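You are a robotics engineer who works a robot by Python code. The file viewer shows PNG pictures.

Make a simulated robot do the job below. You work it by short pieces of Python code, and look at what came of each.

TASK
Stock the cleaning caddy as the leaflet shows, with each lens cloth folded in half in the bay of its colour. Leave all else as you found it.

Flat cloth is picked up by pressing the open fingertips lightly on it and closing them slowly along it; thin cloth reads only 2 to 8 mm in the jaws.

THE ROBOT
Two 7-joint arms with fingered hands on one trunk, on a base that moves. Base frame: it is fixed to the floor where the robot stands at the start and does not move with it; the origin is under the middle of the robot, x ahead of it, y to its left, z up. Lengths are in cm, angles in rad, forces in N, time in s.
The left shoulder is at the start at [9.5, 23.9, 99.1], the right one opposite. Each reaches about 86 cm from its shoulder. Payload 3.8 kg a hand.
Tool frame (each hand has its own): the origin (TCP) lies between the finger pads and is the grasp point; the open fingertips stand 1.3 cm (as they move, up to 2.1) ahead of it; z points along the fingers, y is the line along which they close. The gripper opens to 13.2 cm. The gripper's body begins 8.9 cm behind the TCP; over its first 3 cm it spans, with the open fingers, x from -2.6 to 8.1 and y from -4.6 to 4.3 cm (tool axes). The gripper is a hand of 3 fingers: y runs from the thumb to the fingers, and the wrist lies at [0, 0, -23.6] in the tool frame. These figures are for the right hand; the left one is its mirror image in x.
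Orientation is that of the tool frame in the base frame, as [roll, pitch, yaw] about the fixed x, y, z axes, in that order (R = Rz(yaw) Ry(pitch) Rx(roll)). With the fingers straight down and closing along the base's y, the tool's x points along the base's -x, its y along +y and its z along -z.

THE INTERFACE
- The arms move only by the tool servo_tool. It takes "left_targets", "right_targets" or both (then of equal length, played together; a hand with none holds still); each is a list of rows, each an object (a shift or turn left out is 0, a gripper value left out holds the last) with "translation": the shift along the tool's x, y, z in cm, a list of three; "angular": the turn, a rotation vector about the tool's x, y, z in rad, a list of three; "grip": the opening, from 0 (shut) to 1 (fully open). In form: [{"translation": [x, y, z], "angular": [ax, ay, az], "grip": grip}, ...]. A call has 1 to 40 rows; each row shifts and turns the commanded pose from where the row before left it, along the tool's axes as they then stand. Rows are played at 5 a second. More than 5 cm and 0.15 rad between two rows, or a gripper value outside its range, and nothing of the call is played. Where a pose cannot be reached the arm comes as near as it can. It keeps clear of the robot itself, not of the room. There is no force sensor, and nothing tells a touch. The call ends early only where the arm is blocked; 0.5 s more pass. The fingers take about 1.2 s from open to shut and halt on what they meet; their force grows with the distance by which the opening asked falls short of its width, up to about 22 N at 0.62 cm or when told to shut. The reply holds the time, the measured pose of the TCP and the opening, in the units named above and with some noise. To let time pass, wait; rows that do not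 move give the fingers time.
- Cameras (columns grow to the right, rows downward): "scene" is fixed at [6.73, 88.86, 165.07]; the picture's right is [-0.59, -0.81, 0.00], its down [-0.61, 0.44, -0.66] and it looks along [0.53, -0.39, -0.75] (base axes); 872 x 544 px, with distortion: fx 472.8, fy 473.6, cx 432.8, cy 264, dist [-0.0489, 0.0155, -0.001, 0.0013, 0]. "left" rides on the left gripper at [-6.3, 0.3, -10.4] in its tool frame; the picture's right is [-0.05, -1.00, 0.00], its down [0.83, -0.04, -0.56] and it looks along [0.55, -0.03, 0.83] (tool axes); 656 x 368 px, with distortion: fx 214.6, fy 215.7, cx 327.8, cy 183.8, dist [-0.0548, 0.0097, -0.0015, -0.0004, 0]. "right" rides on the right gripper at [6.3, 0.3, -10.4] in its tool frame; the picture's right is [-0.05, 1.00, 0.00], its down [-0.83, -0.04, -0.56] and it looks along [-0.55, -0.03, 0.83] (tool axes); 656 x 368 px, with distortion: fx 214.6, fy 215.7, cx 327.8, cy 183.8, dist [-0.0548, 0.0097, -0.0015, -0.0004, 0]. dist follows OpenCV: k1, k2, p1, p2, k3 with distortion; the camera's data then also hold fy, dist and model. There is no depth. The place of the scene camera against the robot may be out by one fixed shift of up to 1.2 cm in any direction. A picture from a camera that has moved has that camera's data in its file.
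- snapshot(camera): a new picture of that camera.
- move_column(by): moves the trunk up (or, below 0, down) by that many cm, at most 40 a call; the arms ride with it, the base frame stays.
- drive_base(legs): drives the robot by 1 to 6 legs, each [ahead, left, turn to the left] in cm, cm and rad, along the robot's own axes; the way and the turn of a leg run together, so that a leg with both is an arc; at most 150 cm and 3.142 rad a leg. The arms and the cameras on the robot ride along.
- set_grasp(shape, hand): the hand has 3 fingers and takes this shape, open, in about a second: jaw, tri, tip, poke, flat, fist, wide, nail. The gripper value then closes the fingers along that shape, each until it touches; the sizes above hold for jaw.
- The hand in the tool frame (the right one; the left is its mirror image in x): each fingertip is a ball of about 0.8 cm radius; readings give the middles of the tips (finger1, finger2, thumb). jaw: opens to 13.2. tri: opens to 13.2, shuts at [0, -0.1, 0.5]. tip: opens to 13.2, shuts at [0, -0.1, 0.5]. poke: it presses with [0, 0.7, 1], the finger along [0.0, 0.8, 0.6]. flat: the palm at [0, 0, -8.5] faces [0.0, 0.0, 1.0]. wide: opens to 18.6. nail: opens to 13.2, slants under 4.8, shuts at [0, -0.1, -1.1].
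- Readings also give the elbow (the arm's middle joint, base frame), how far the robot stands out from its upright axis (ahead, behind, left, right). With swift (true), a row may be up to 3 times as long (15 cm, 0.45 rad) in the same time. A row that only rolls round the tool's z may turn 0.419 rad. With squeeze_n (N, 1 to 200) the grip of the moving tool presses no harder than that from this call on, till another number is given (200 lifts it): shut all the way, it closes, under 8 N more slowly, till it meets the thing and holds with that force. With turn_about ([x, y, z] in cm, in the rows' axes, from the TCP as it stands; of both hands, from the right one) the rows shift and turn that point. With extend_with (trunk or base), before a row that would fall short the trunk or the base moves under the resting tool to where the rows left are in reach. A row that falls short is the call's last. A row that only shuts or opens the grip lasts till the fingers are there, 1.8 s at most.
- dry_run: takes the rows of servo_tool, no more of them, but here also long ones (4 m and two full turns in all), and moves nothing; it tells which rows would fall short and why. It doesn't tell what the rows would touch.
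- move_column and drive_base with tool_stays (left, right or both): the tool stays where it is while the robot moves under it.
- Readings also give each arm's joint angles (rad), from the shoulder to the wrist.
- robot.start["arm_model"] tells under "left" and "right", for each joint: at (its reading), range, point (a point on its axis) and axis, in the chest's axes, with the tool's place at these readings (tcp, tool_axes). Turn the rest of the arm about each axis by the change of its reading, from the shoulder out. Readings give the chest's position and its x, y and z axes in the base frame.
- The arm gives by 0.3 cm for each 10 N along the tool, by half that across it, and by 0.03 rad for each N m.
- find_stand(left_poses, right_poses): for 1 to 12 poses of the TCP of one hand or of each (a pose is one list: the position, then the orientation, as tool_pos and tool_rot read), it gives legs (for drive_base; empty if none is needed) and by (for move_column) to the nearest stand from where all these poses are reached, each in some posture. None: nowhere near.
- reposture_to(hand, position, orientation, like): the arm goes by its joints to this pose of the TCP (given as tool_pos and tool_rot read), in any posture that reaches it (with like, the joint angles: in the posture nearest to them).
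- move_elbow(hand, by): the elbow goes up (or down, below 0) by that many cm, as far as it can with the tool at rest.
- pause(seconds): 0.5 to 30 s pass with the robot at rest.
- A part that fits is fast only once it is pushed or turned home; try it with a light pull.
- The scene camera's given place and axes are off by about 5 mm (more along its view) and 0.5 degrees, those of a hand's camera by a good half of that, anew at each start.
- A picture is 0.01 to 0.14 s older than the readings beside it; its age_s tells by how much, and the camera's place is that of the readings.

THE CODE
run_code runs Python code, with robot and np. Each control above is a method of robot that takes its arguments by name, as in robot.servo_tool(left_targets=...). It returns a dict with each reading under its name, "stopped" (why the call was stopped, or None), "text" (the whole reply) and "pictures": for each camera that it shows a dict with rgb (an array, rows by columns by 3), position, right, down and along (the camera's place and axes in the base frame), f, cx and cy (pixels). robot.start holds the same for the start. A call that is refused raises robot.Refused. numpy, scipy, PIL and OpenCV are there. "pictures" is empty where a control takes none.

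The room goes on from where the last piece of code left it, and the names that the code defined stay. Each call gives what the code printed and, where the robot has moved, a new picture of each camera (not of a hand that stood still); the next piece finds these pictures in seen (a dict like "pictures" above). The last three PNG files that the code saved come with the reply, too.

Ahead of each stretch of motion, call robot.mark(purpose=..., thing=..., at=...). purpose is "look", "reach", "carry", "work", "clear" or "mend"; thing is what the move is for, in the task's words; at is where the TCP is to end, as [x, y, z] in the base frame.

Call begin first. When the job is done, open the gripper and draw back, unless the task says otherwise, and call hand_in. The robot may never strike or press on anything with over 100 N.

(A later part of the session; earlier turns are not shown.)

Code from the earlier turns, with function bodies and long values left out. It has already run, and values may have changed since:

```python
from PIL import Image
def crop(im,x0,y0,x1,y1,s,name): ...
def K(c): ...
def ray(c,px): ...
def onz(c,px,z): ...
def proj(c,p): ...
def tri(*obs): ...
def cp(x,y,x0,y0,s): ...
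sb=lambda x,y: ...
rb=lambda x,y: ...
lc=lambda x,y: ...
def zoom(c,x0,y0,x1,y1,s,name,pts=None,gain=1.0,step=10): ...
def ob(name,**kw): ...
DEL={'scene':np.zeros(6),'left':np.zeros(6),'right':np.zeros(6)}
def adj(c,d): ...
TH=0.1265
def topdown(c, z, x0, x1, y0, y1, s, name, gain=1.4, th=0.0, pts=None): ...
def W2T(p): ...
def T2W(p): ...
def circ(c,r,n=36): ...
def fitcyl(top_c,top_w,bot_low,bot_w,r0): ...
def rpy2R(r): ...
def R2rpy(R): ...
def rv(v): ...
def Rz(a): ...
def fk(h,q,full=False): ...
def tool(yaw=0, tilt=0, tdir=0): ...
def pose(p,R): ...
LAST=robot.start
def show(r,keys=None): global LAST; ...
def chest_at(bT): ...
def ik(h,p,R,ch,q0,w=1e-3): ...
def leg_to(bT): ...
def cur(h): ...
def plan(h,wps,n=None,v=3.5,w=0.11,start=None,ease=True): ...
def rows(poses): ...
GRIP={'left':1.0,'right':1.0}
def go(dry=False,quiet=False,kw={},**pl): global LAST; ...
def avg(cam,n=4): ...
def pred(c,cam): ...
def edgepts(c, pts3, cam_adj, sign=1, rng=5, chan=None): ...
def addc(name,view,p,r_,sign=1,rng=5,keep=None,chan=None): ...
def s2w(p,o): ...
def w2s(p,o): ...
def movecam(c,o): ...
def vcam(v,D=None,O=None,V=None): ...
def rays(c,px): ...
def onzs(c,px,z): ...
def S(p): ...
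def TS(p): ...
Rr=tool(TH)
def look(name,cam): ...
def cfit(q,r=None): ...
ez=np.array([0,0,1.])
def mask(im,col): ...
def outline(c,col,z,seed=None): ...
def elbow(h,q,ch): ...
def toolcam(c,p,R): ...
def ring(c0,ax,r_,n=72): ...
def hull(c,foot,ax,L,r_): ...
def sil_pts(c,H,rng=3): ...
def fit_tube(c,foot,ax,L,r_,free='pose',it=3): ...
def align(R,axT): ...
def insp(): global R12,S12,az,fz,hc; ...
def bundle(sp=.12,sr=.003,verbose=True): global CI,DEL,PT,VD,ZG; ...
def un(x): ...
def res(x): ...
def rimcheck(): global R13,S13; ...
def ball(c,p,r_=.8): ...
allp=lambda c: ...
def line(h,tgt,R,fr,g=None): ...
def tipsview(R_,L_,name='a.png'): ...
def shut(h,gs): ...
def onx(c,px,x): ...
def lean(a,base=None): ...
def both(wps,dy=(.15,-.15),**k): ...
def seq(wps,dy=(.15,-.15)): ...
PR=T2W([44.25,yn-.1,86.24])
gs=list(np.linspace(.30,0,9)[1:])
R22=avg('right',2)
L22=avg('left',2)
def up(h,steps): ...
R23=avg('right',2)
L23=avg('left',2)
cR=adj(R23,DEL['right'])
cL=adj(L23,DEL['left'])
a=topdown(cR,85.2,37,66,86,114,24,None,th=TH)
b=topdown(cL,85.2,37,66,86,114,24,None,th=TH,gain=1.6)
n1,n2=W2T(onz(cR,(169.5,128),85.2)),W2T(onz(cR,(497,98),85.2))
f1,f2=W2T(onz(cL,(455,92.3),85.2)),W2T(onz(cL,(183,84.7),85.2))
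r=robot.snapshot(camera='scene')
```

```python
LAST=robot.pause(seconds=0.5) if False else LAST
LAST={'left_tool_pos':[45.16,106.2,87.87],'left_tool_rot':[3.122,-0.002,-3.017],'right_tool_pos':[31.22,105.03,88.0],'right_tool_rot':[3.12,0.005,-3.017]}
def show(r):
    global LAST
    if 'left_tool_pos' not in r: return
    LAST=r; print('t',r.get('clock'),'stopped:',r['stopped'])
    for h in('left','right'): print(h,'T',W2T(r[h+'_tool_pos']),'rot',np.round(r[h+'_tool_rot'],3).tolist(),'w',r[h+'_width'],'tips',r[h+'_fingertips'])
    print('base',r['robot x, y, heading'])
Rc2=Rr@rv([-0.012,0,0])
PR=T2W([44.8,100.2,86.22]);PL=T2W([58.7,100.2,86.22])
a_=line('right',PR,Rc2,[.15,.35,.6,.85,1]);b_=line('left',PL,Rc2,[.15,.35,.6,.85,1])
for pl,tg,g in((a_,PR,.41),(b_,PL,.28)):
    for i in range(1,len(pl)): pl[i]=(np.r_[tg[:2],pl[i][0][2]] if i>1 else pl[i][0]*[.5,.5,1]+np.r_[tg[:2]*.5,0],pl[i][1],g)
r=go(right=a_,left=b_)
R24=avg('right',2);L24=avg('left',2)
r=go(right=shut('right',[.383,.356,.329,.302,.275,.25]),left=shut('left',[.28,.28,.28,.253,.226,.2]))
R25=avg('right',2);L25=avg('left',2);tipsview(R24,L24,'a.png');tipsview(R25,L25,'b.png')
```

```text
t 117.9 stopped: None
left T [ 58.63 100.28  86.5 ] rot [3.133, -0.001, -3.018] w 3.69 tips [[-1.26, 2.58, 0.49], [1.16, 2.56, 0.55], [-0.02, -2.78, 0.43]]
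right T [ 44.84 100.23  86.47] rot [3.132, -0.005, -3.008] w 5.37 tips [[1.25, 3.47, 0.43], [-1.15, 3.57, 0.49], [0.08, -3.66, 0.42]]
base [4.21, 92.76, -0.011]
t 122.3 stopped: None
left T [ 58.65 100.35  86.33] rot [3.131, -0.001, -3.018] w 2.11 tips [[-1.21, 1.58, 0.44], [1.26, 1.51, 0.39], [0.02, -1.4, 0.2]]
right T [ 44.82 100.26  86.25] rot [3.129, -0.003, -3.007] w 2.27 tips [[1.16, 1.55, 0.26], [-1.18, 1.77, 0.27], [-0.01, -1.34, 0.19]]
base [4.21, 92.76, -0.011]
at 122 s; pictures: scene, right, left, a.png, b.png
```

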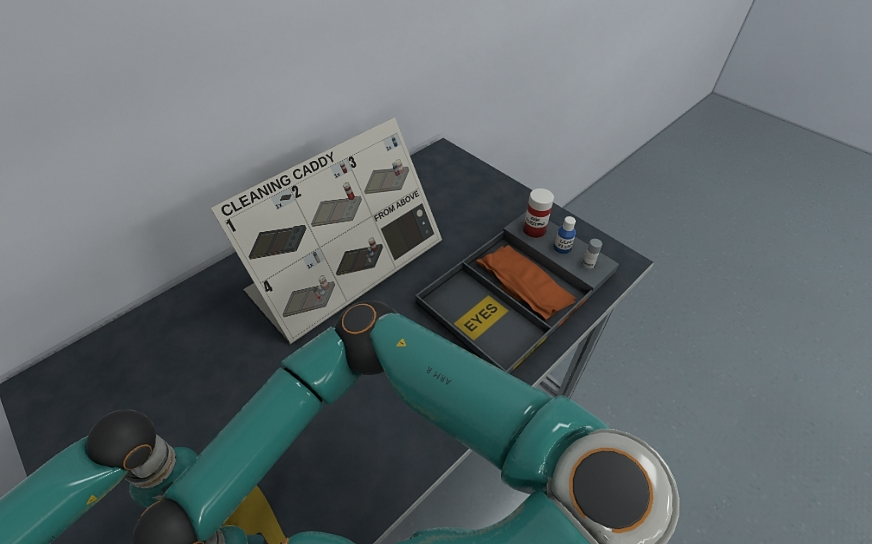

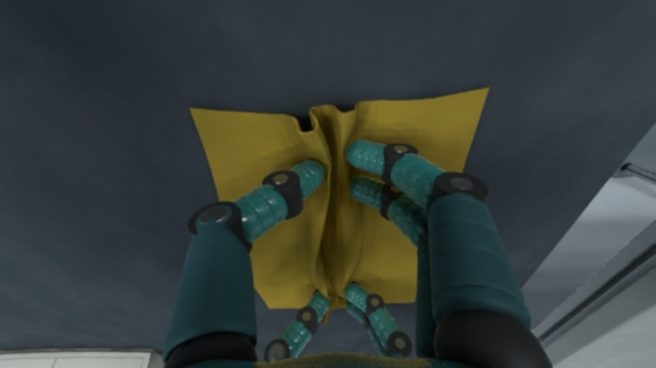

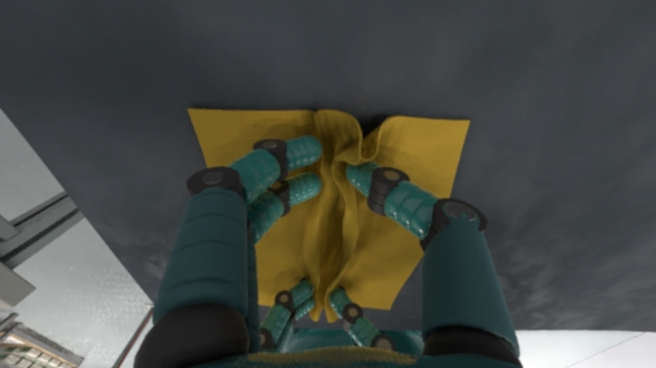

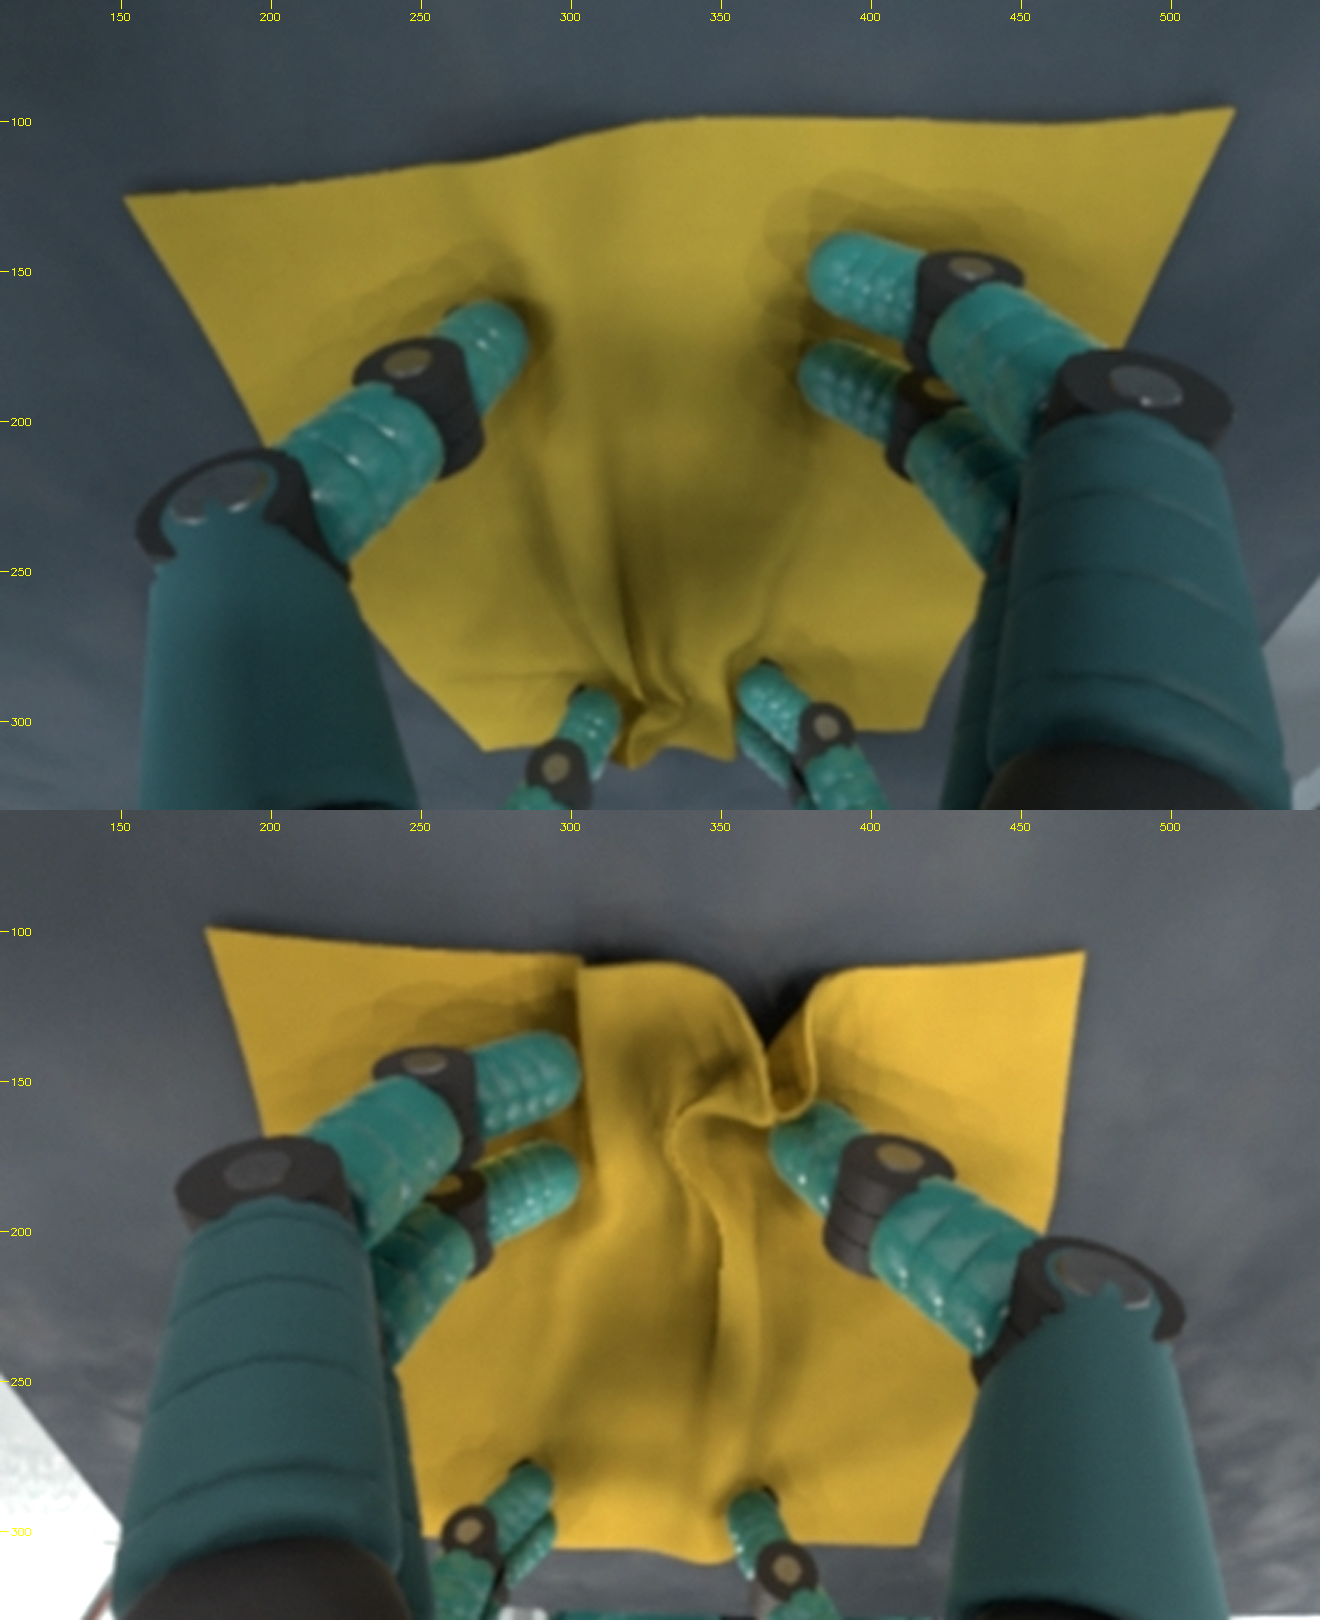

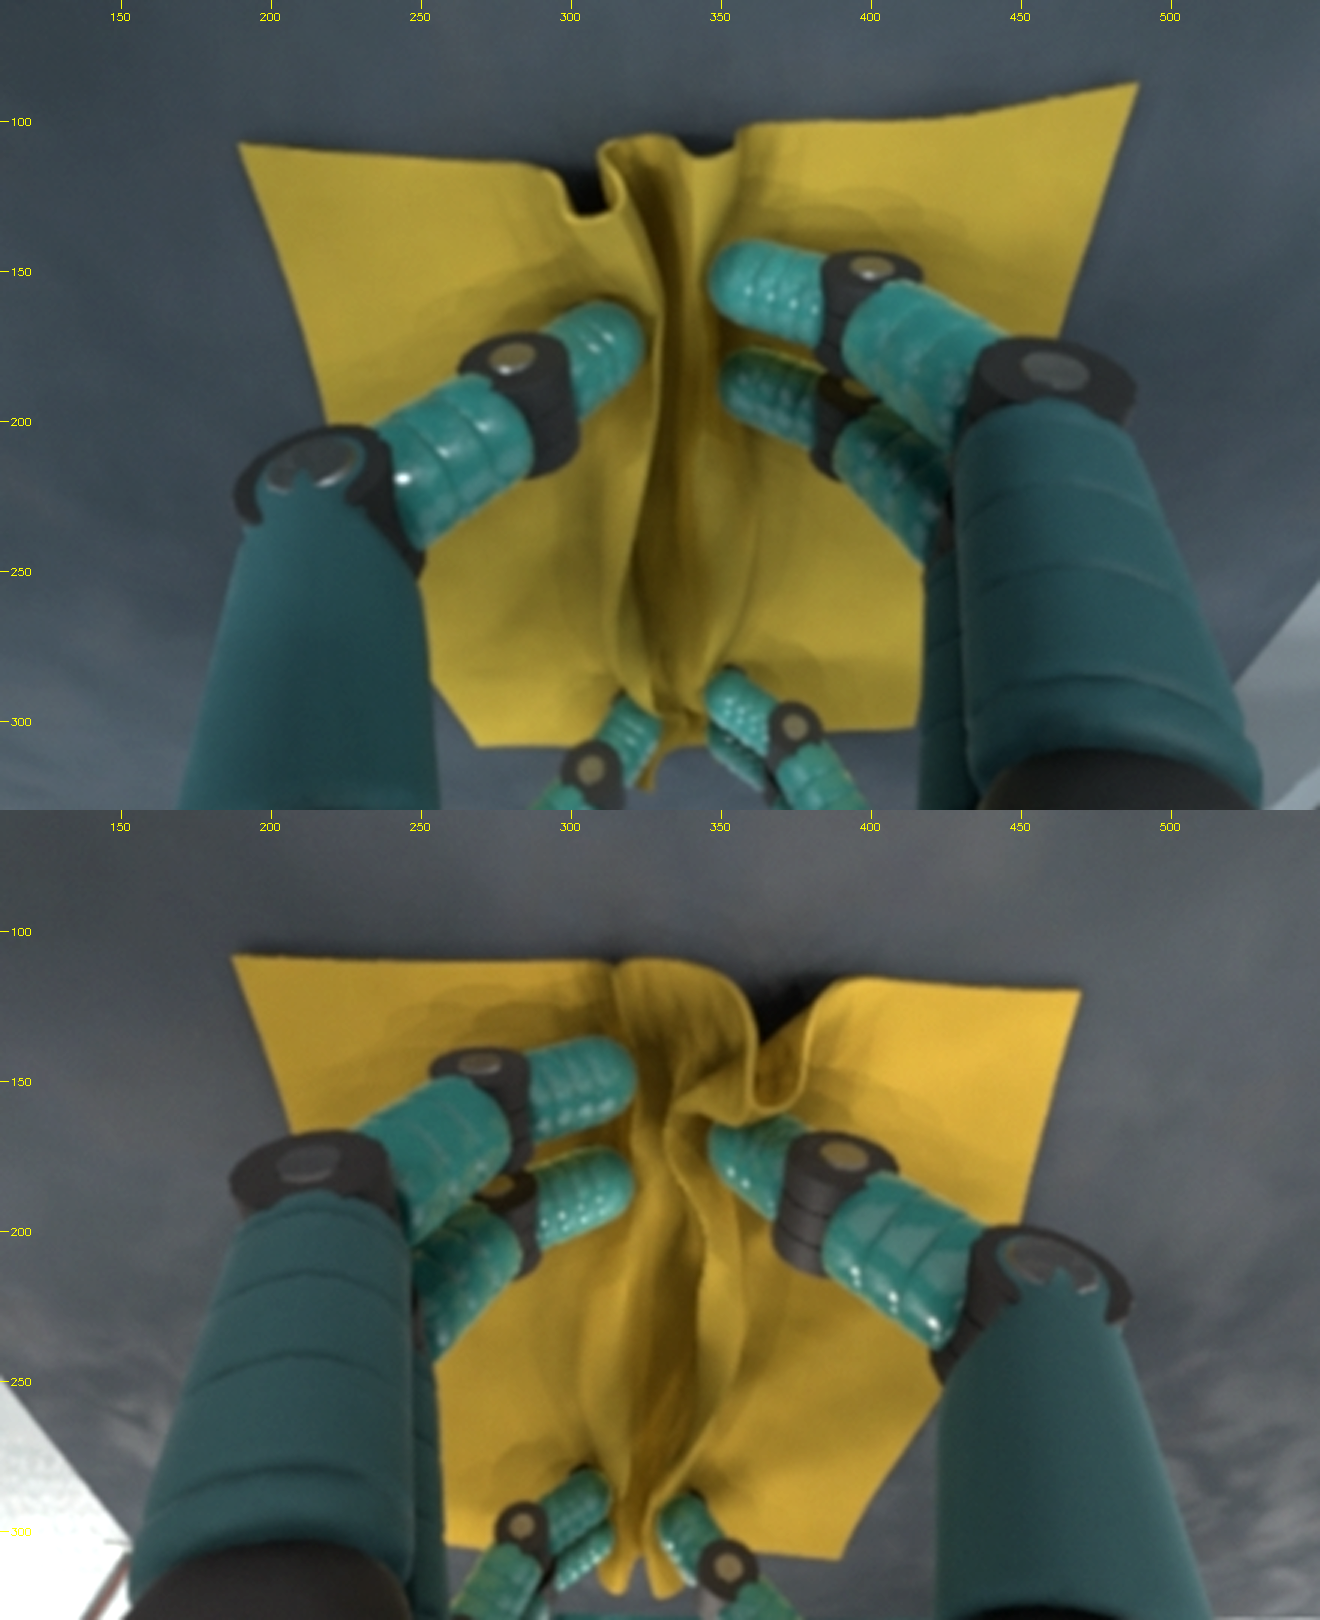

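```python
r=go(right=shut('right',[.2,.15,.11,.07,.035,0]),left=shut('left',[.17,.14,.105,.07,.035,0]))
R26=avg('right',2);L26=avg('left',2);tipsview(R26,L26)
```

```text
t 125.2 stopped: None
left T [ 58.68 100.31  86.32] rot [3.133, -0.003, -3.018] w 0.7 tips [[-1.2, 0.59, 0.37], [1.17, 0.54, 0.21], [0.01, -0.66, 0.07]]
right T [ 44.85 100.22  86.27] rot [3.129, -0.003, -3.007] w 0.71 tips [[1.31, 0.82, 0.34], [-1.16, 0.82, 0.3], [-0.01, -0.43, 0.02]]
base [4.21, 92.76, -0.011]
at 125 s; pictures: scene, right, left, a.png
```

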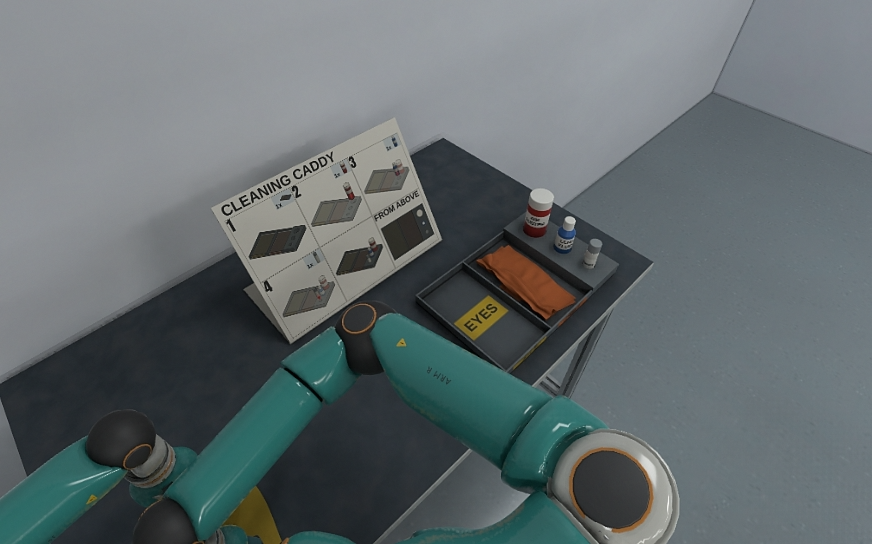

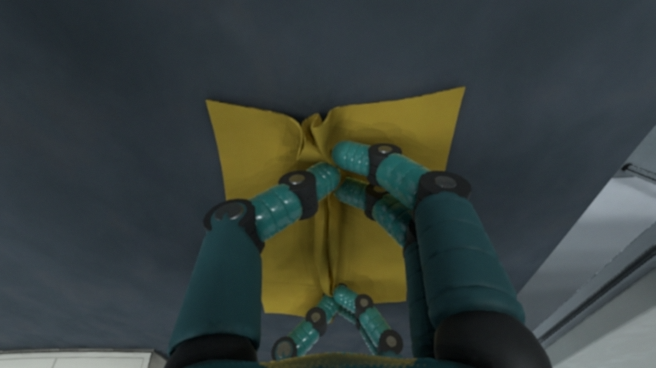

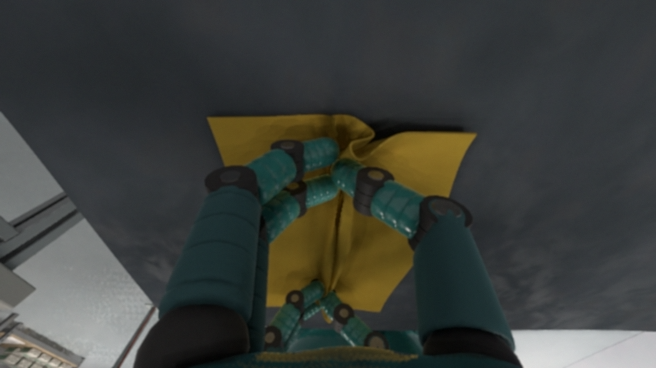

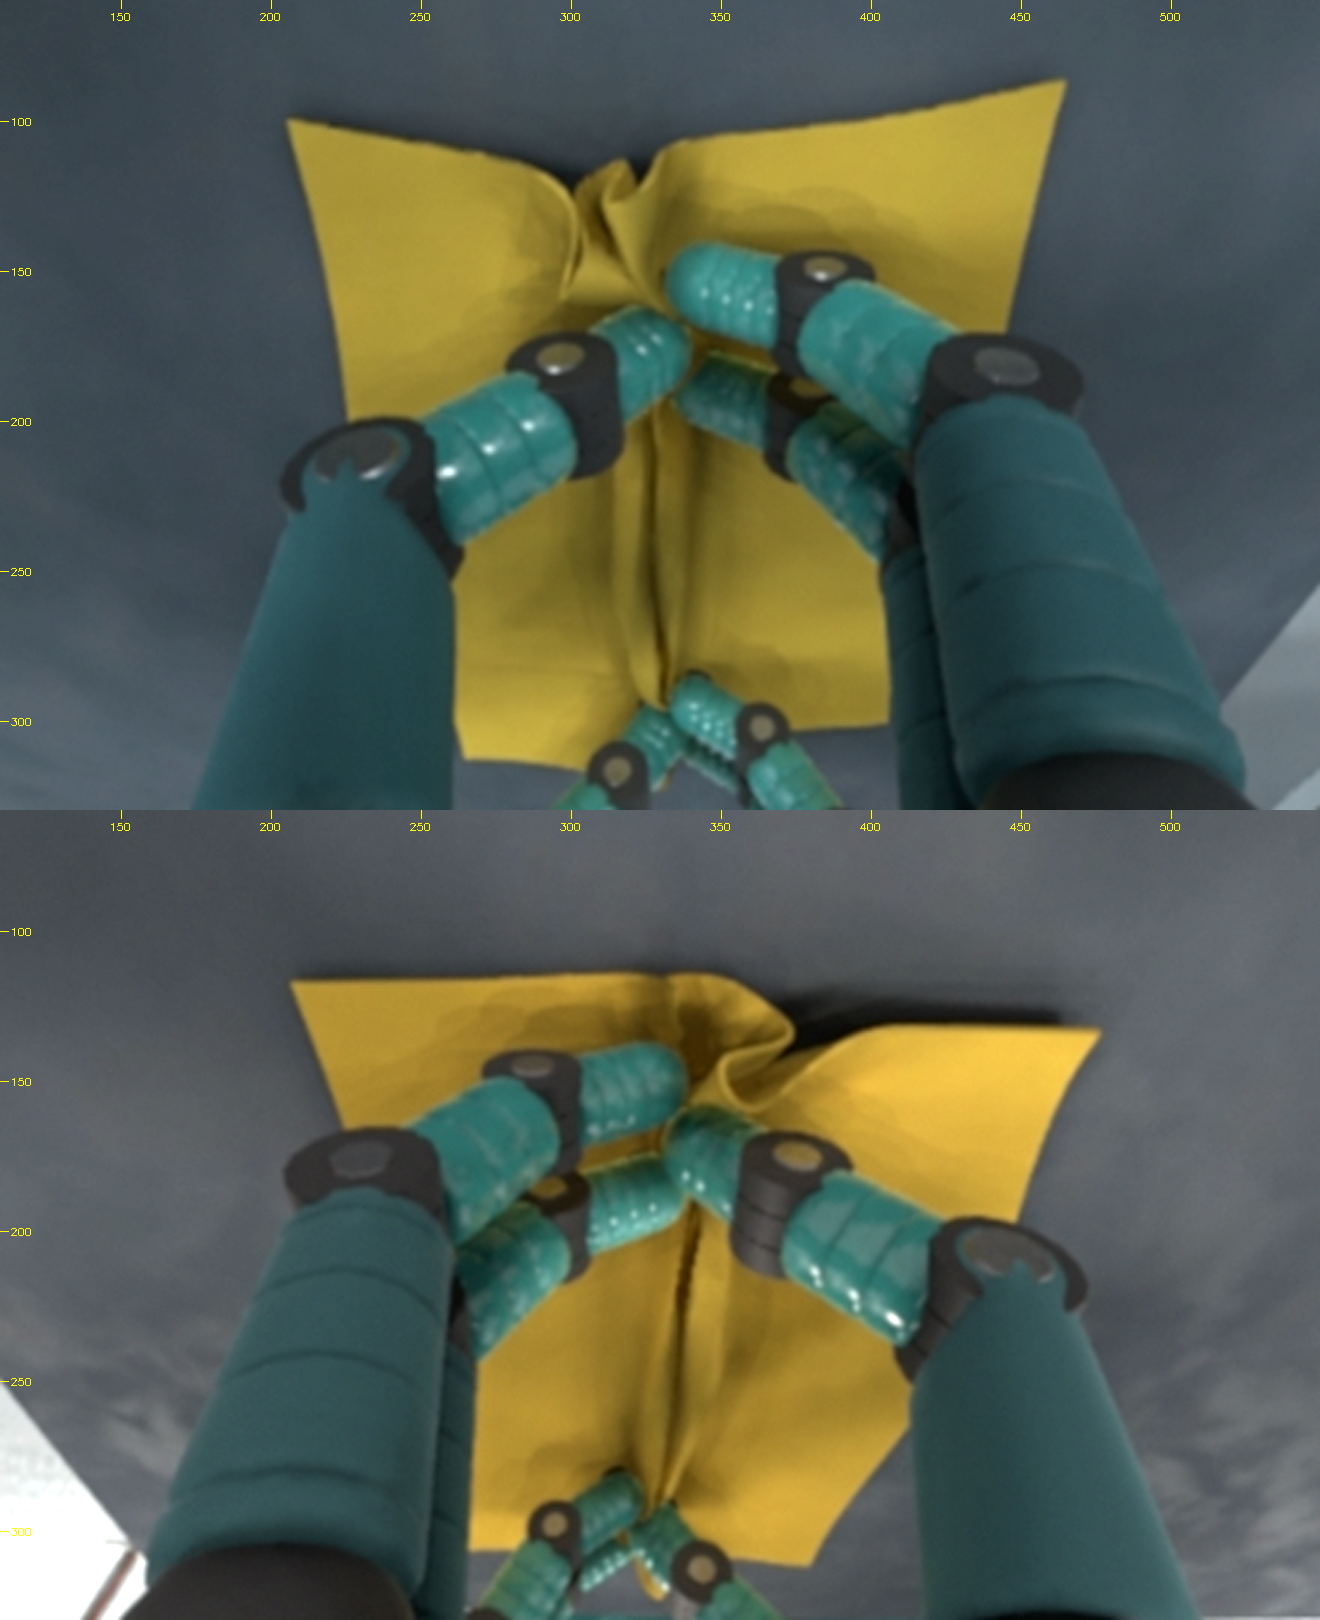

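```python
cR=adj(R26,DEL['right']);cL=adj(L26,DEL['left'])
print('near',W2T(onz(cR,(205.3,99),85.2)),W2T(onz(cR,(465.5,86),85.2)),'far',W2T(onz(cL,(477,132.7),85.3)),W2T(onz(cL,(206.3,116.3),85.2)))
pr,_=cur('right');pl_,_=cur('left')
robot.mark(purpose='work',thing='yellow lens cloth',at=(pr+12*ez).tolist())
r=go(right=plan('right',[(pr+12*ez,Rc2,None)],v=1.6),left=plan('left',[(pl_+12*ez,Rc2,None)],v=1.6))
R27=avg('right',1);L27=avg('left',1);tipsview(R27,L27)
```

```text
near [40.63 93.77 85.2 ] [ 40.61 107.1   85.2 ] far [61.26 92.19 85.3 ] [ 61.28 107.42  85.2 ]
t 127.6 stopped: None
left T [ 58.67 100.33  98.21] rot [3.132, 0.0, -3.006] w 0.21 tips [[-1.14, 0.61, 0.41], [1.17, 0.39, 0.35], [0.04, -0.6, 0.24]]
right T [ 44.68 100.28  98.24] rot [3.13, -0.004, -3.015] w 0.62 tips [[1.24, 0.83, 0.38], [-1.21, 0.68, 0.41], [-0.01, -0.43, 0.02]]
base [4.21, 92.76, -0.011]
at 128 s; pictures: scene, right, left, a.png
```

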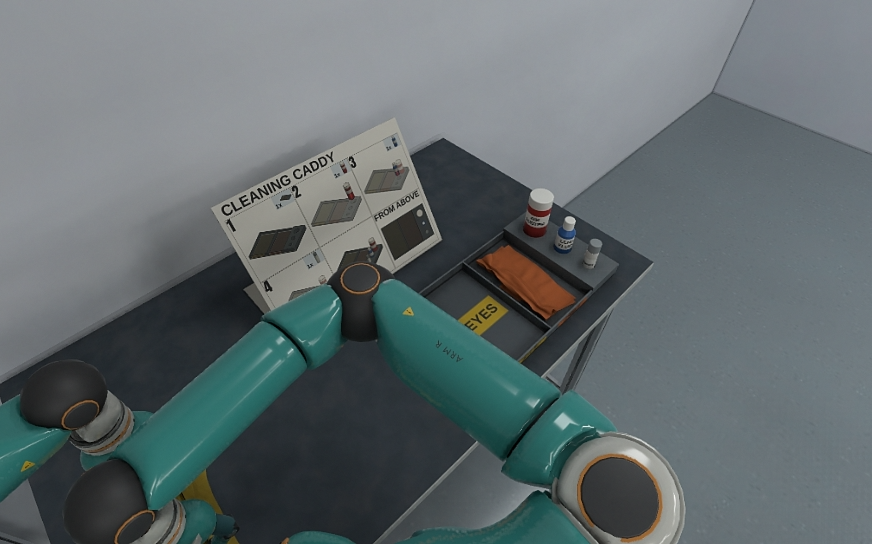

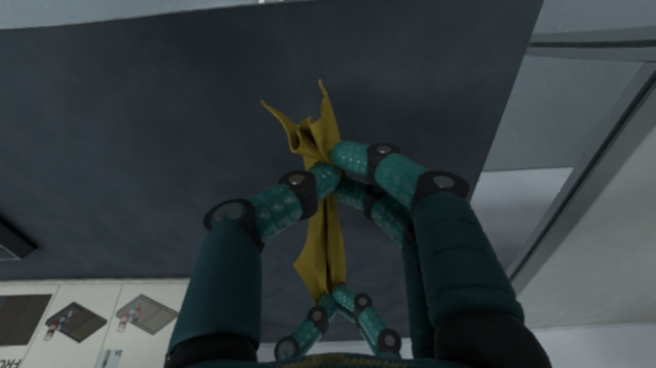

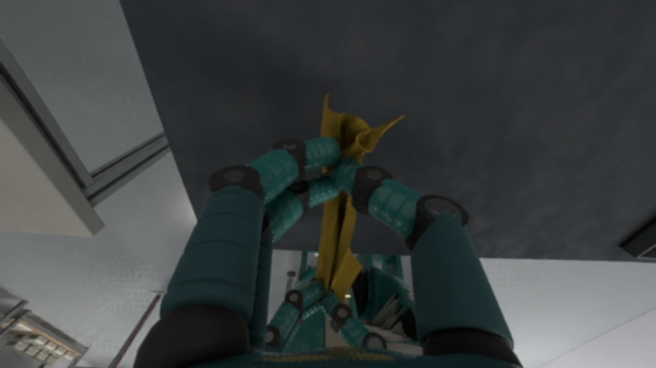

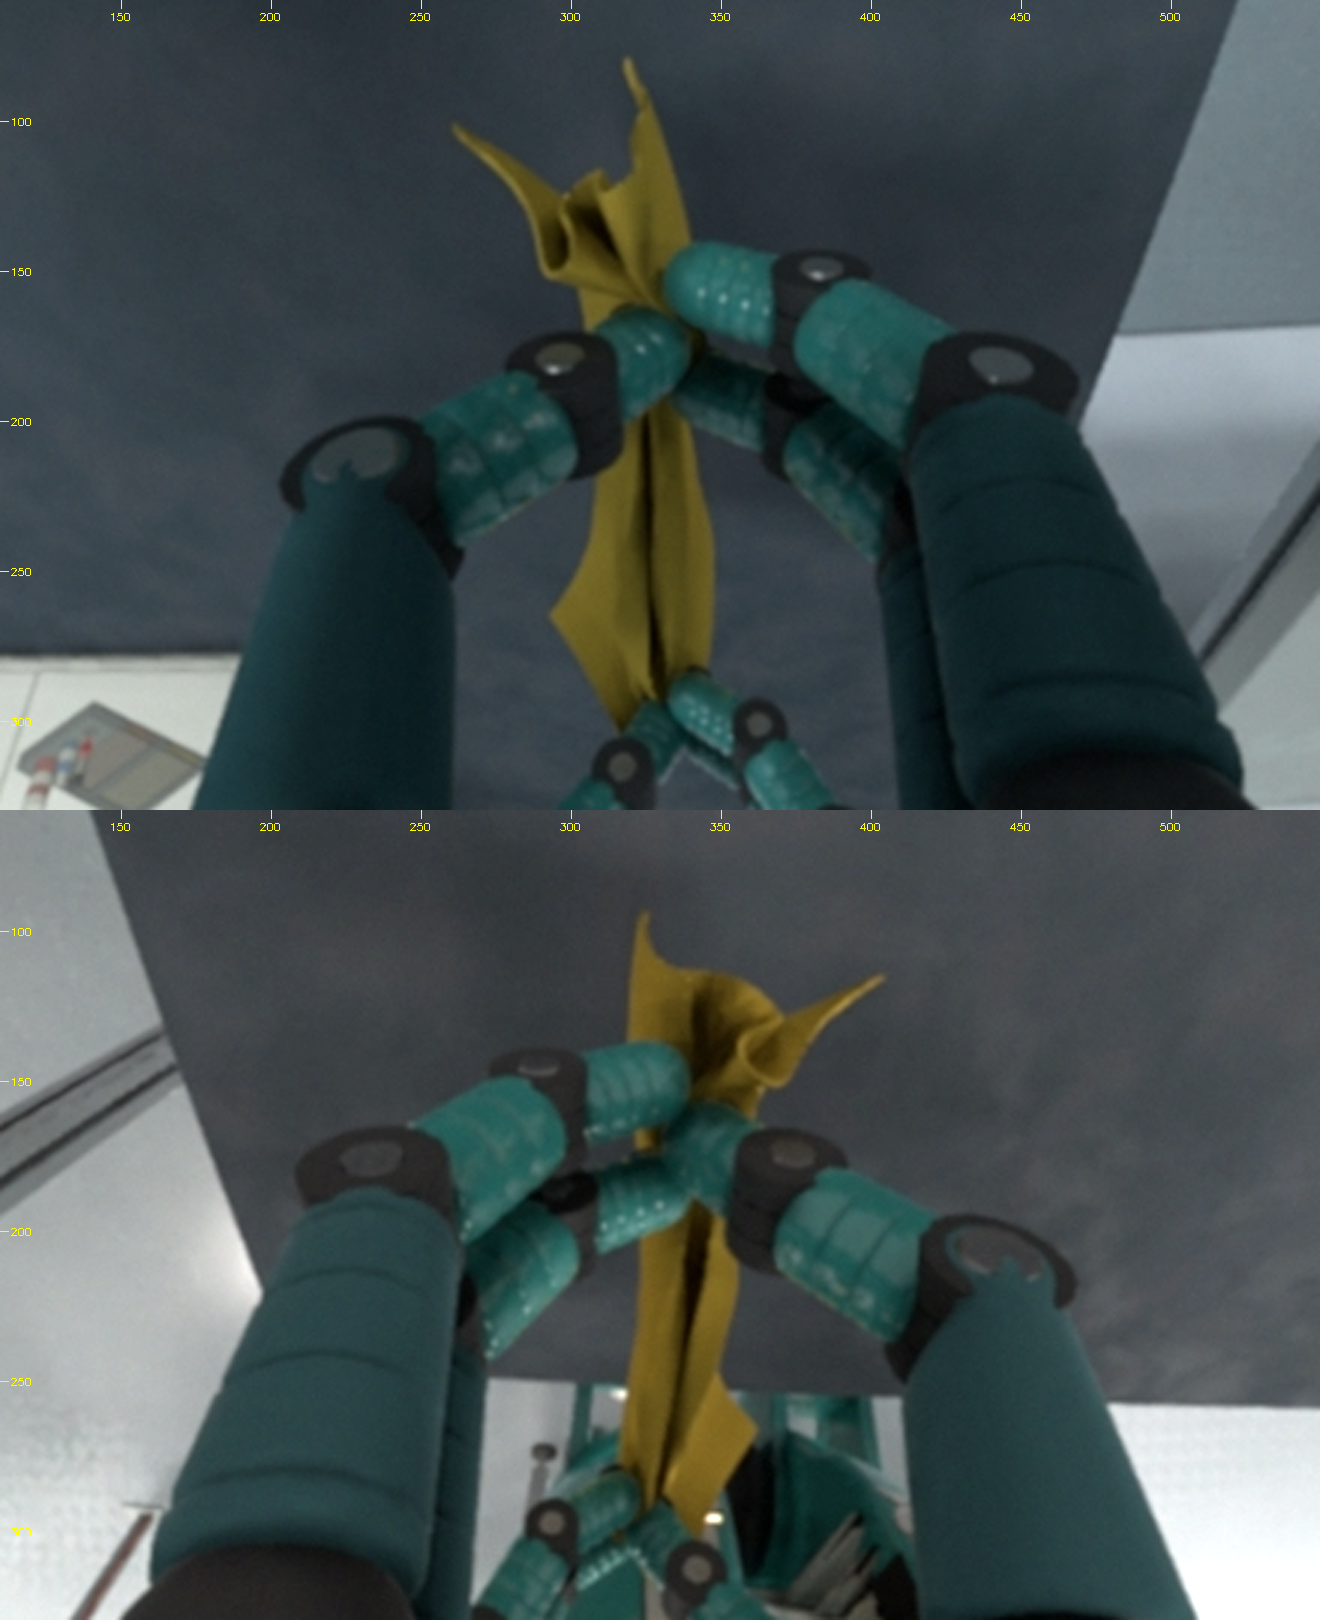

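```python
robot.mark(purpose='carry',thing='yellow lens cloth',at=T2W([45.4,43.2,87.4]).tolist())
x,y,a=LAST['robot x, y, heading']; bT=W2T([x,y,0]); lg=leg_to((bT[0],bT[1]-46,a-TH))
r=robot.drive_base(legs=[lg]); show(r)
XR,XL=45.45,59.45
Rc=Rc2
if not r['stopped'] and min(r['left_width'],r['right_width'])>.1:
    pp=both([(45,97.9,.05,None),(38.6,96.7,.13,None),(36.6,95.2,.17,None)],dy=(0,0),v=2.0)
    r=go(**pp)
R28=avg('right',1);L28=avg('left',1);tipsview(R28,L28)
```

```text
t 132.6 stopped: None
left T [58.55 54.73 98.14] rot [3.132, 0.0, -3.005] w 0.21 tips [[-1.14, 0.61, 0.41], [1.17, 0.39, 0.35], [0.04, -0.6, 0.24]]
right T [44.68 54.75 98.14] rot [3.13, -0.004, -3.013] w 0.62 tips [[1.24, 0.83, 0.38], [-1.21, 0.68, 0.41], [-0.01, -0.43, 0.02]]
base [10.29, 47.11, -0.016]
t 135.4 stopped: None
left T [59.32 36.58 95.24] rot [-2.986, -0.001, -3.019] w 0.2 tips [[-1.14, 0.61, 0.41], [1.17, 0.39, 0.35], [0.04, -0.6, 0.24]]
right T [45.53 36.55 95.13] rot [-2.979, 0.0, -3.019] w 0.53 tips [[1.24, 0.83, 0.38], [-1.14, 0.88, 0.39], [0.01, -0.42, 0.17]]
base [10.29, 47.09, -0.016]
at 136 s; pictures: scene, right, left, a.png
```

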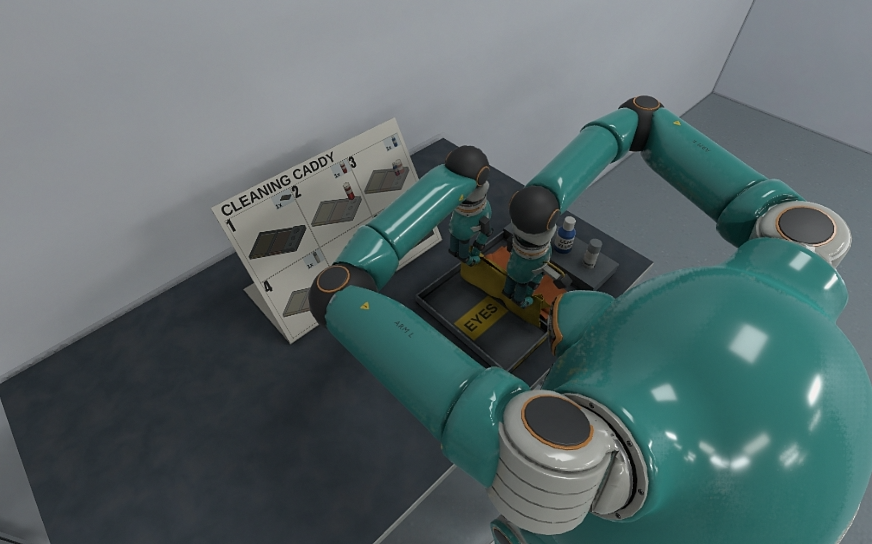

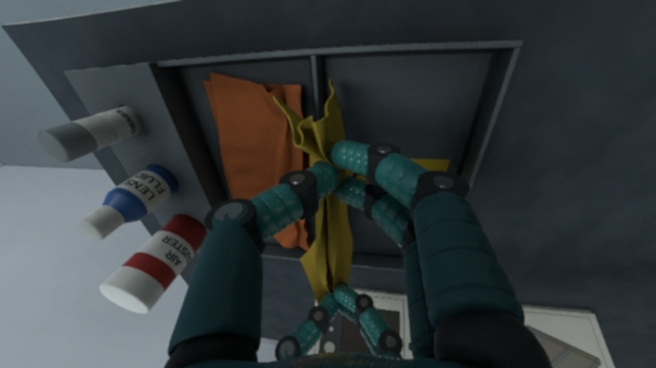

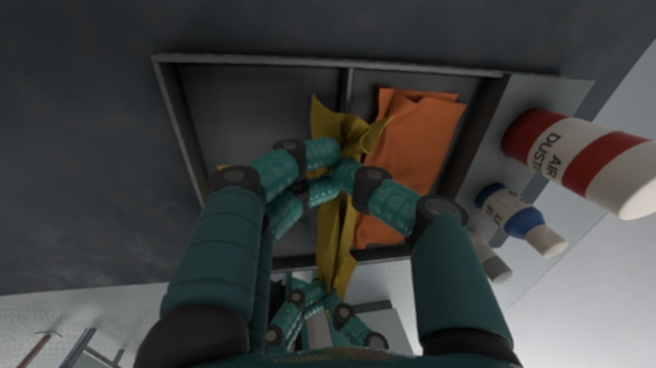

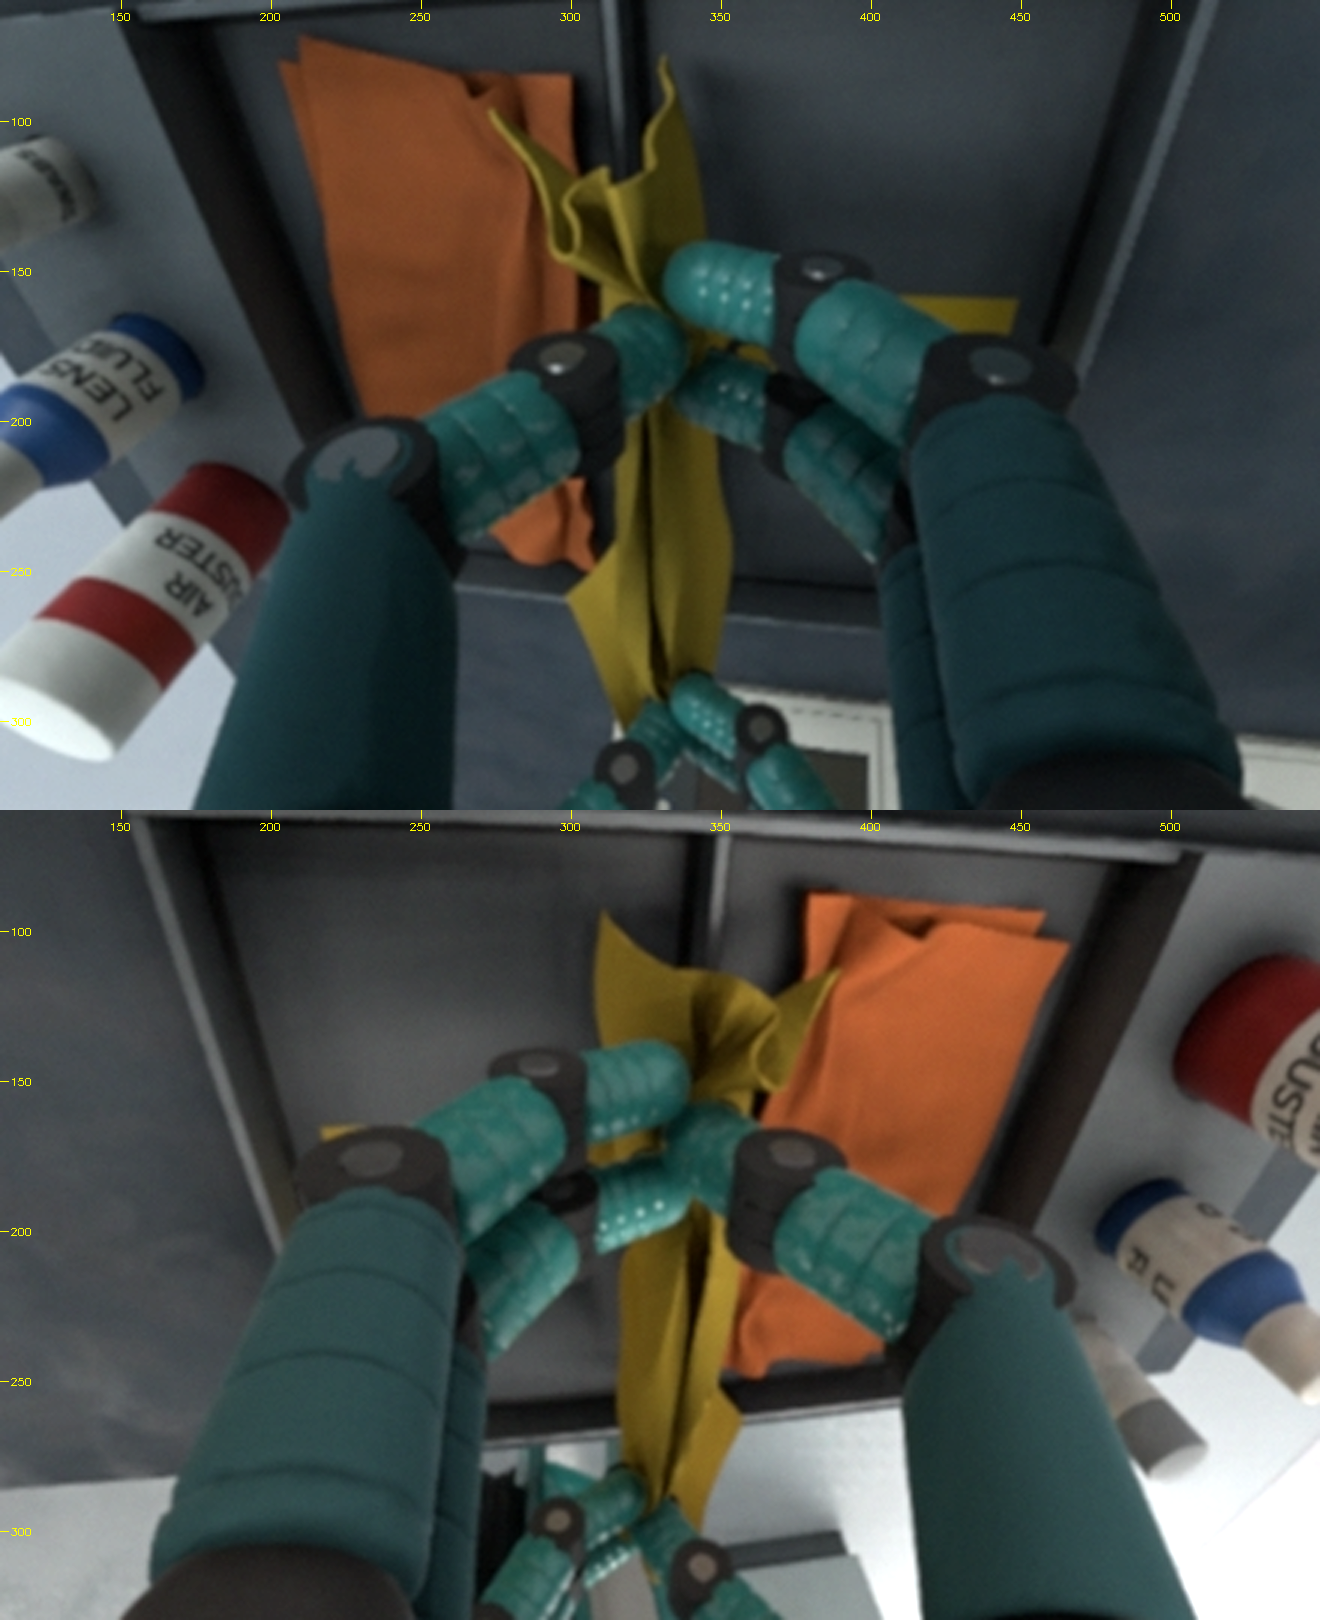

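```python
robot.mark(purpose='work',thing='yellow lens cloth',at=T2W([XR,43.4,87.5]).tolist())
pp=both([(37.6,93.7,.16,None),(40.5,90.6,.1,None),(43.3,87.5,0.02,None)],dy=(0,0),n=12)
r=go(**pp)
R29=avg('right',2);L29=avg('left',2);tipsview(R29,L29)
```

```text
t 138.6 stopped: None
left T [59.56 43.15 87.43] rot [-3.127, 0.0, -3.015] w 0.2 tips [[-1.14, 0.61, 0.41], [1.17, 0.39, 0.35], [0.04, -0.6, 0.24]]
right T [45.5  43.22 87.61] rot [-3.133, 0.002, -3.014] w 0.53 tips [[1.24, 0.83, 0.38], [-1.14, 0.88, 0.39], [0.01, -0.42, 0.17]]
base [10.29, 47.09, -0.016]
at 139 s; pictures: scene, right, left, a.png
```

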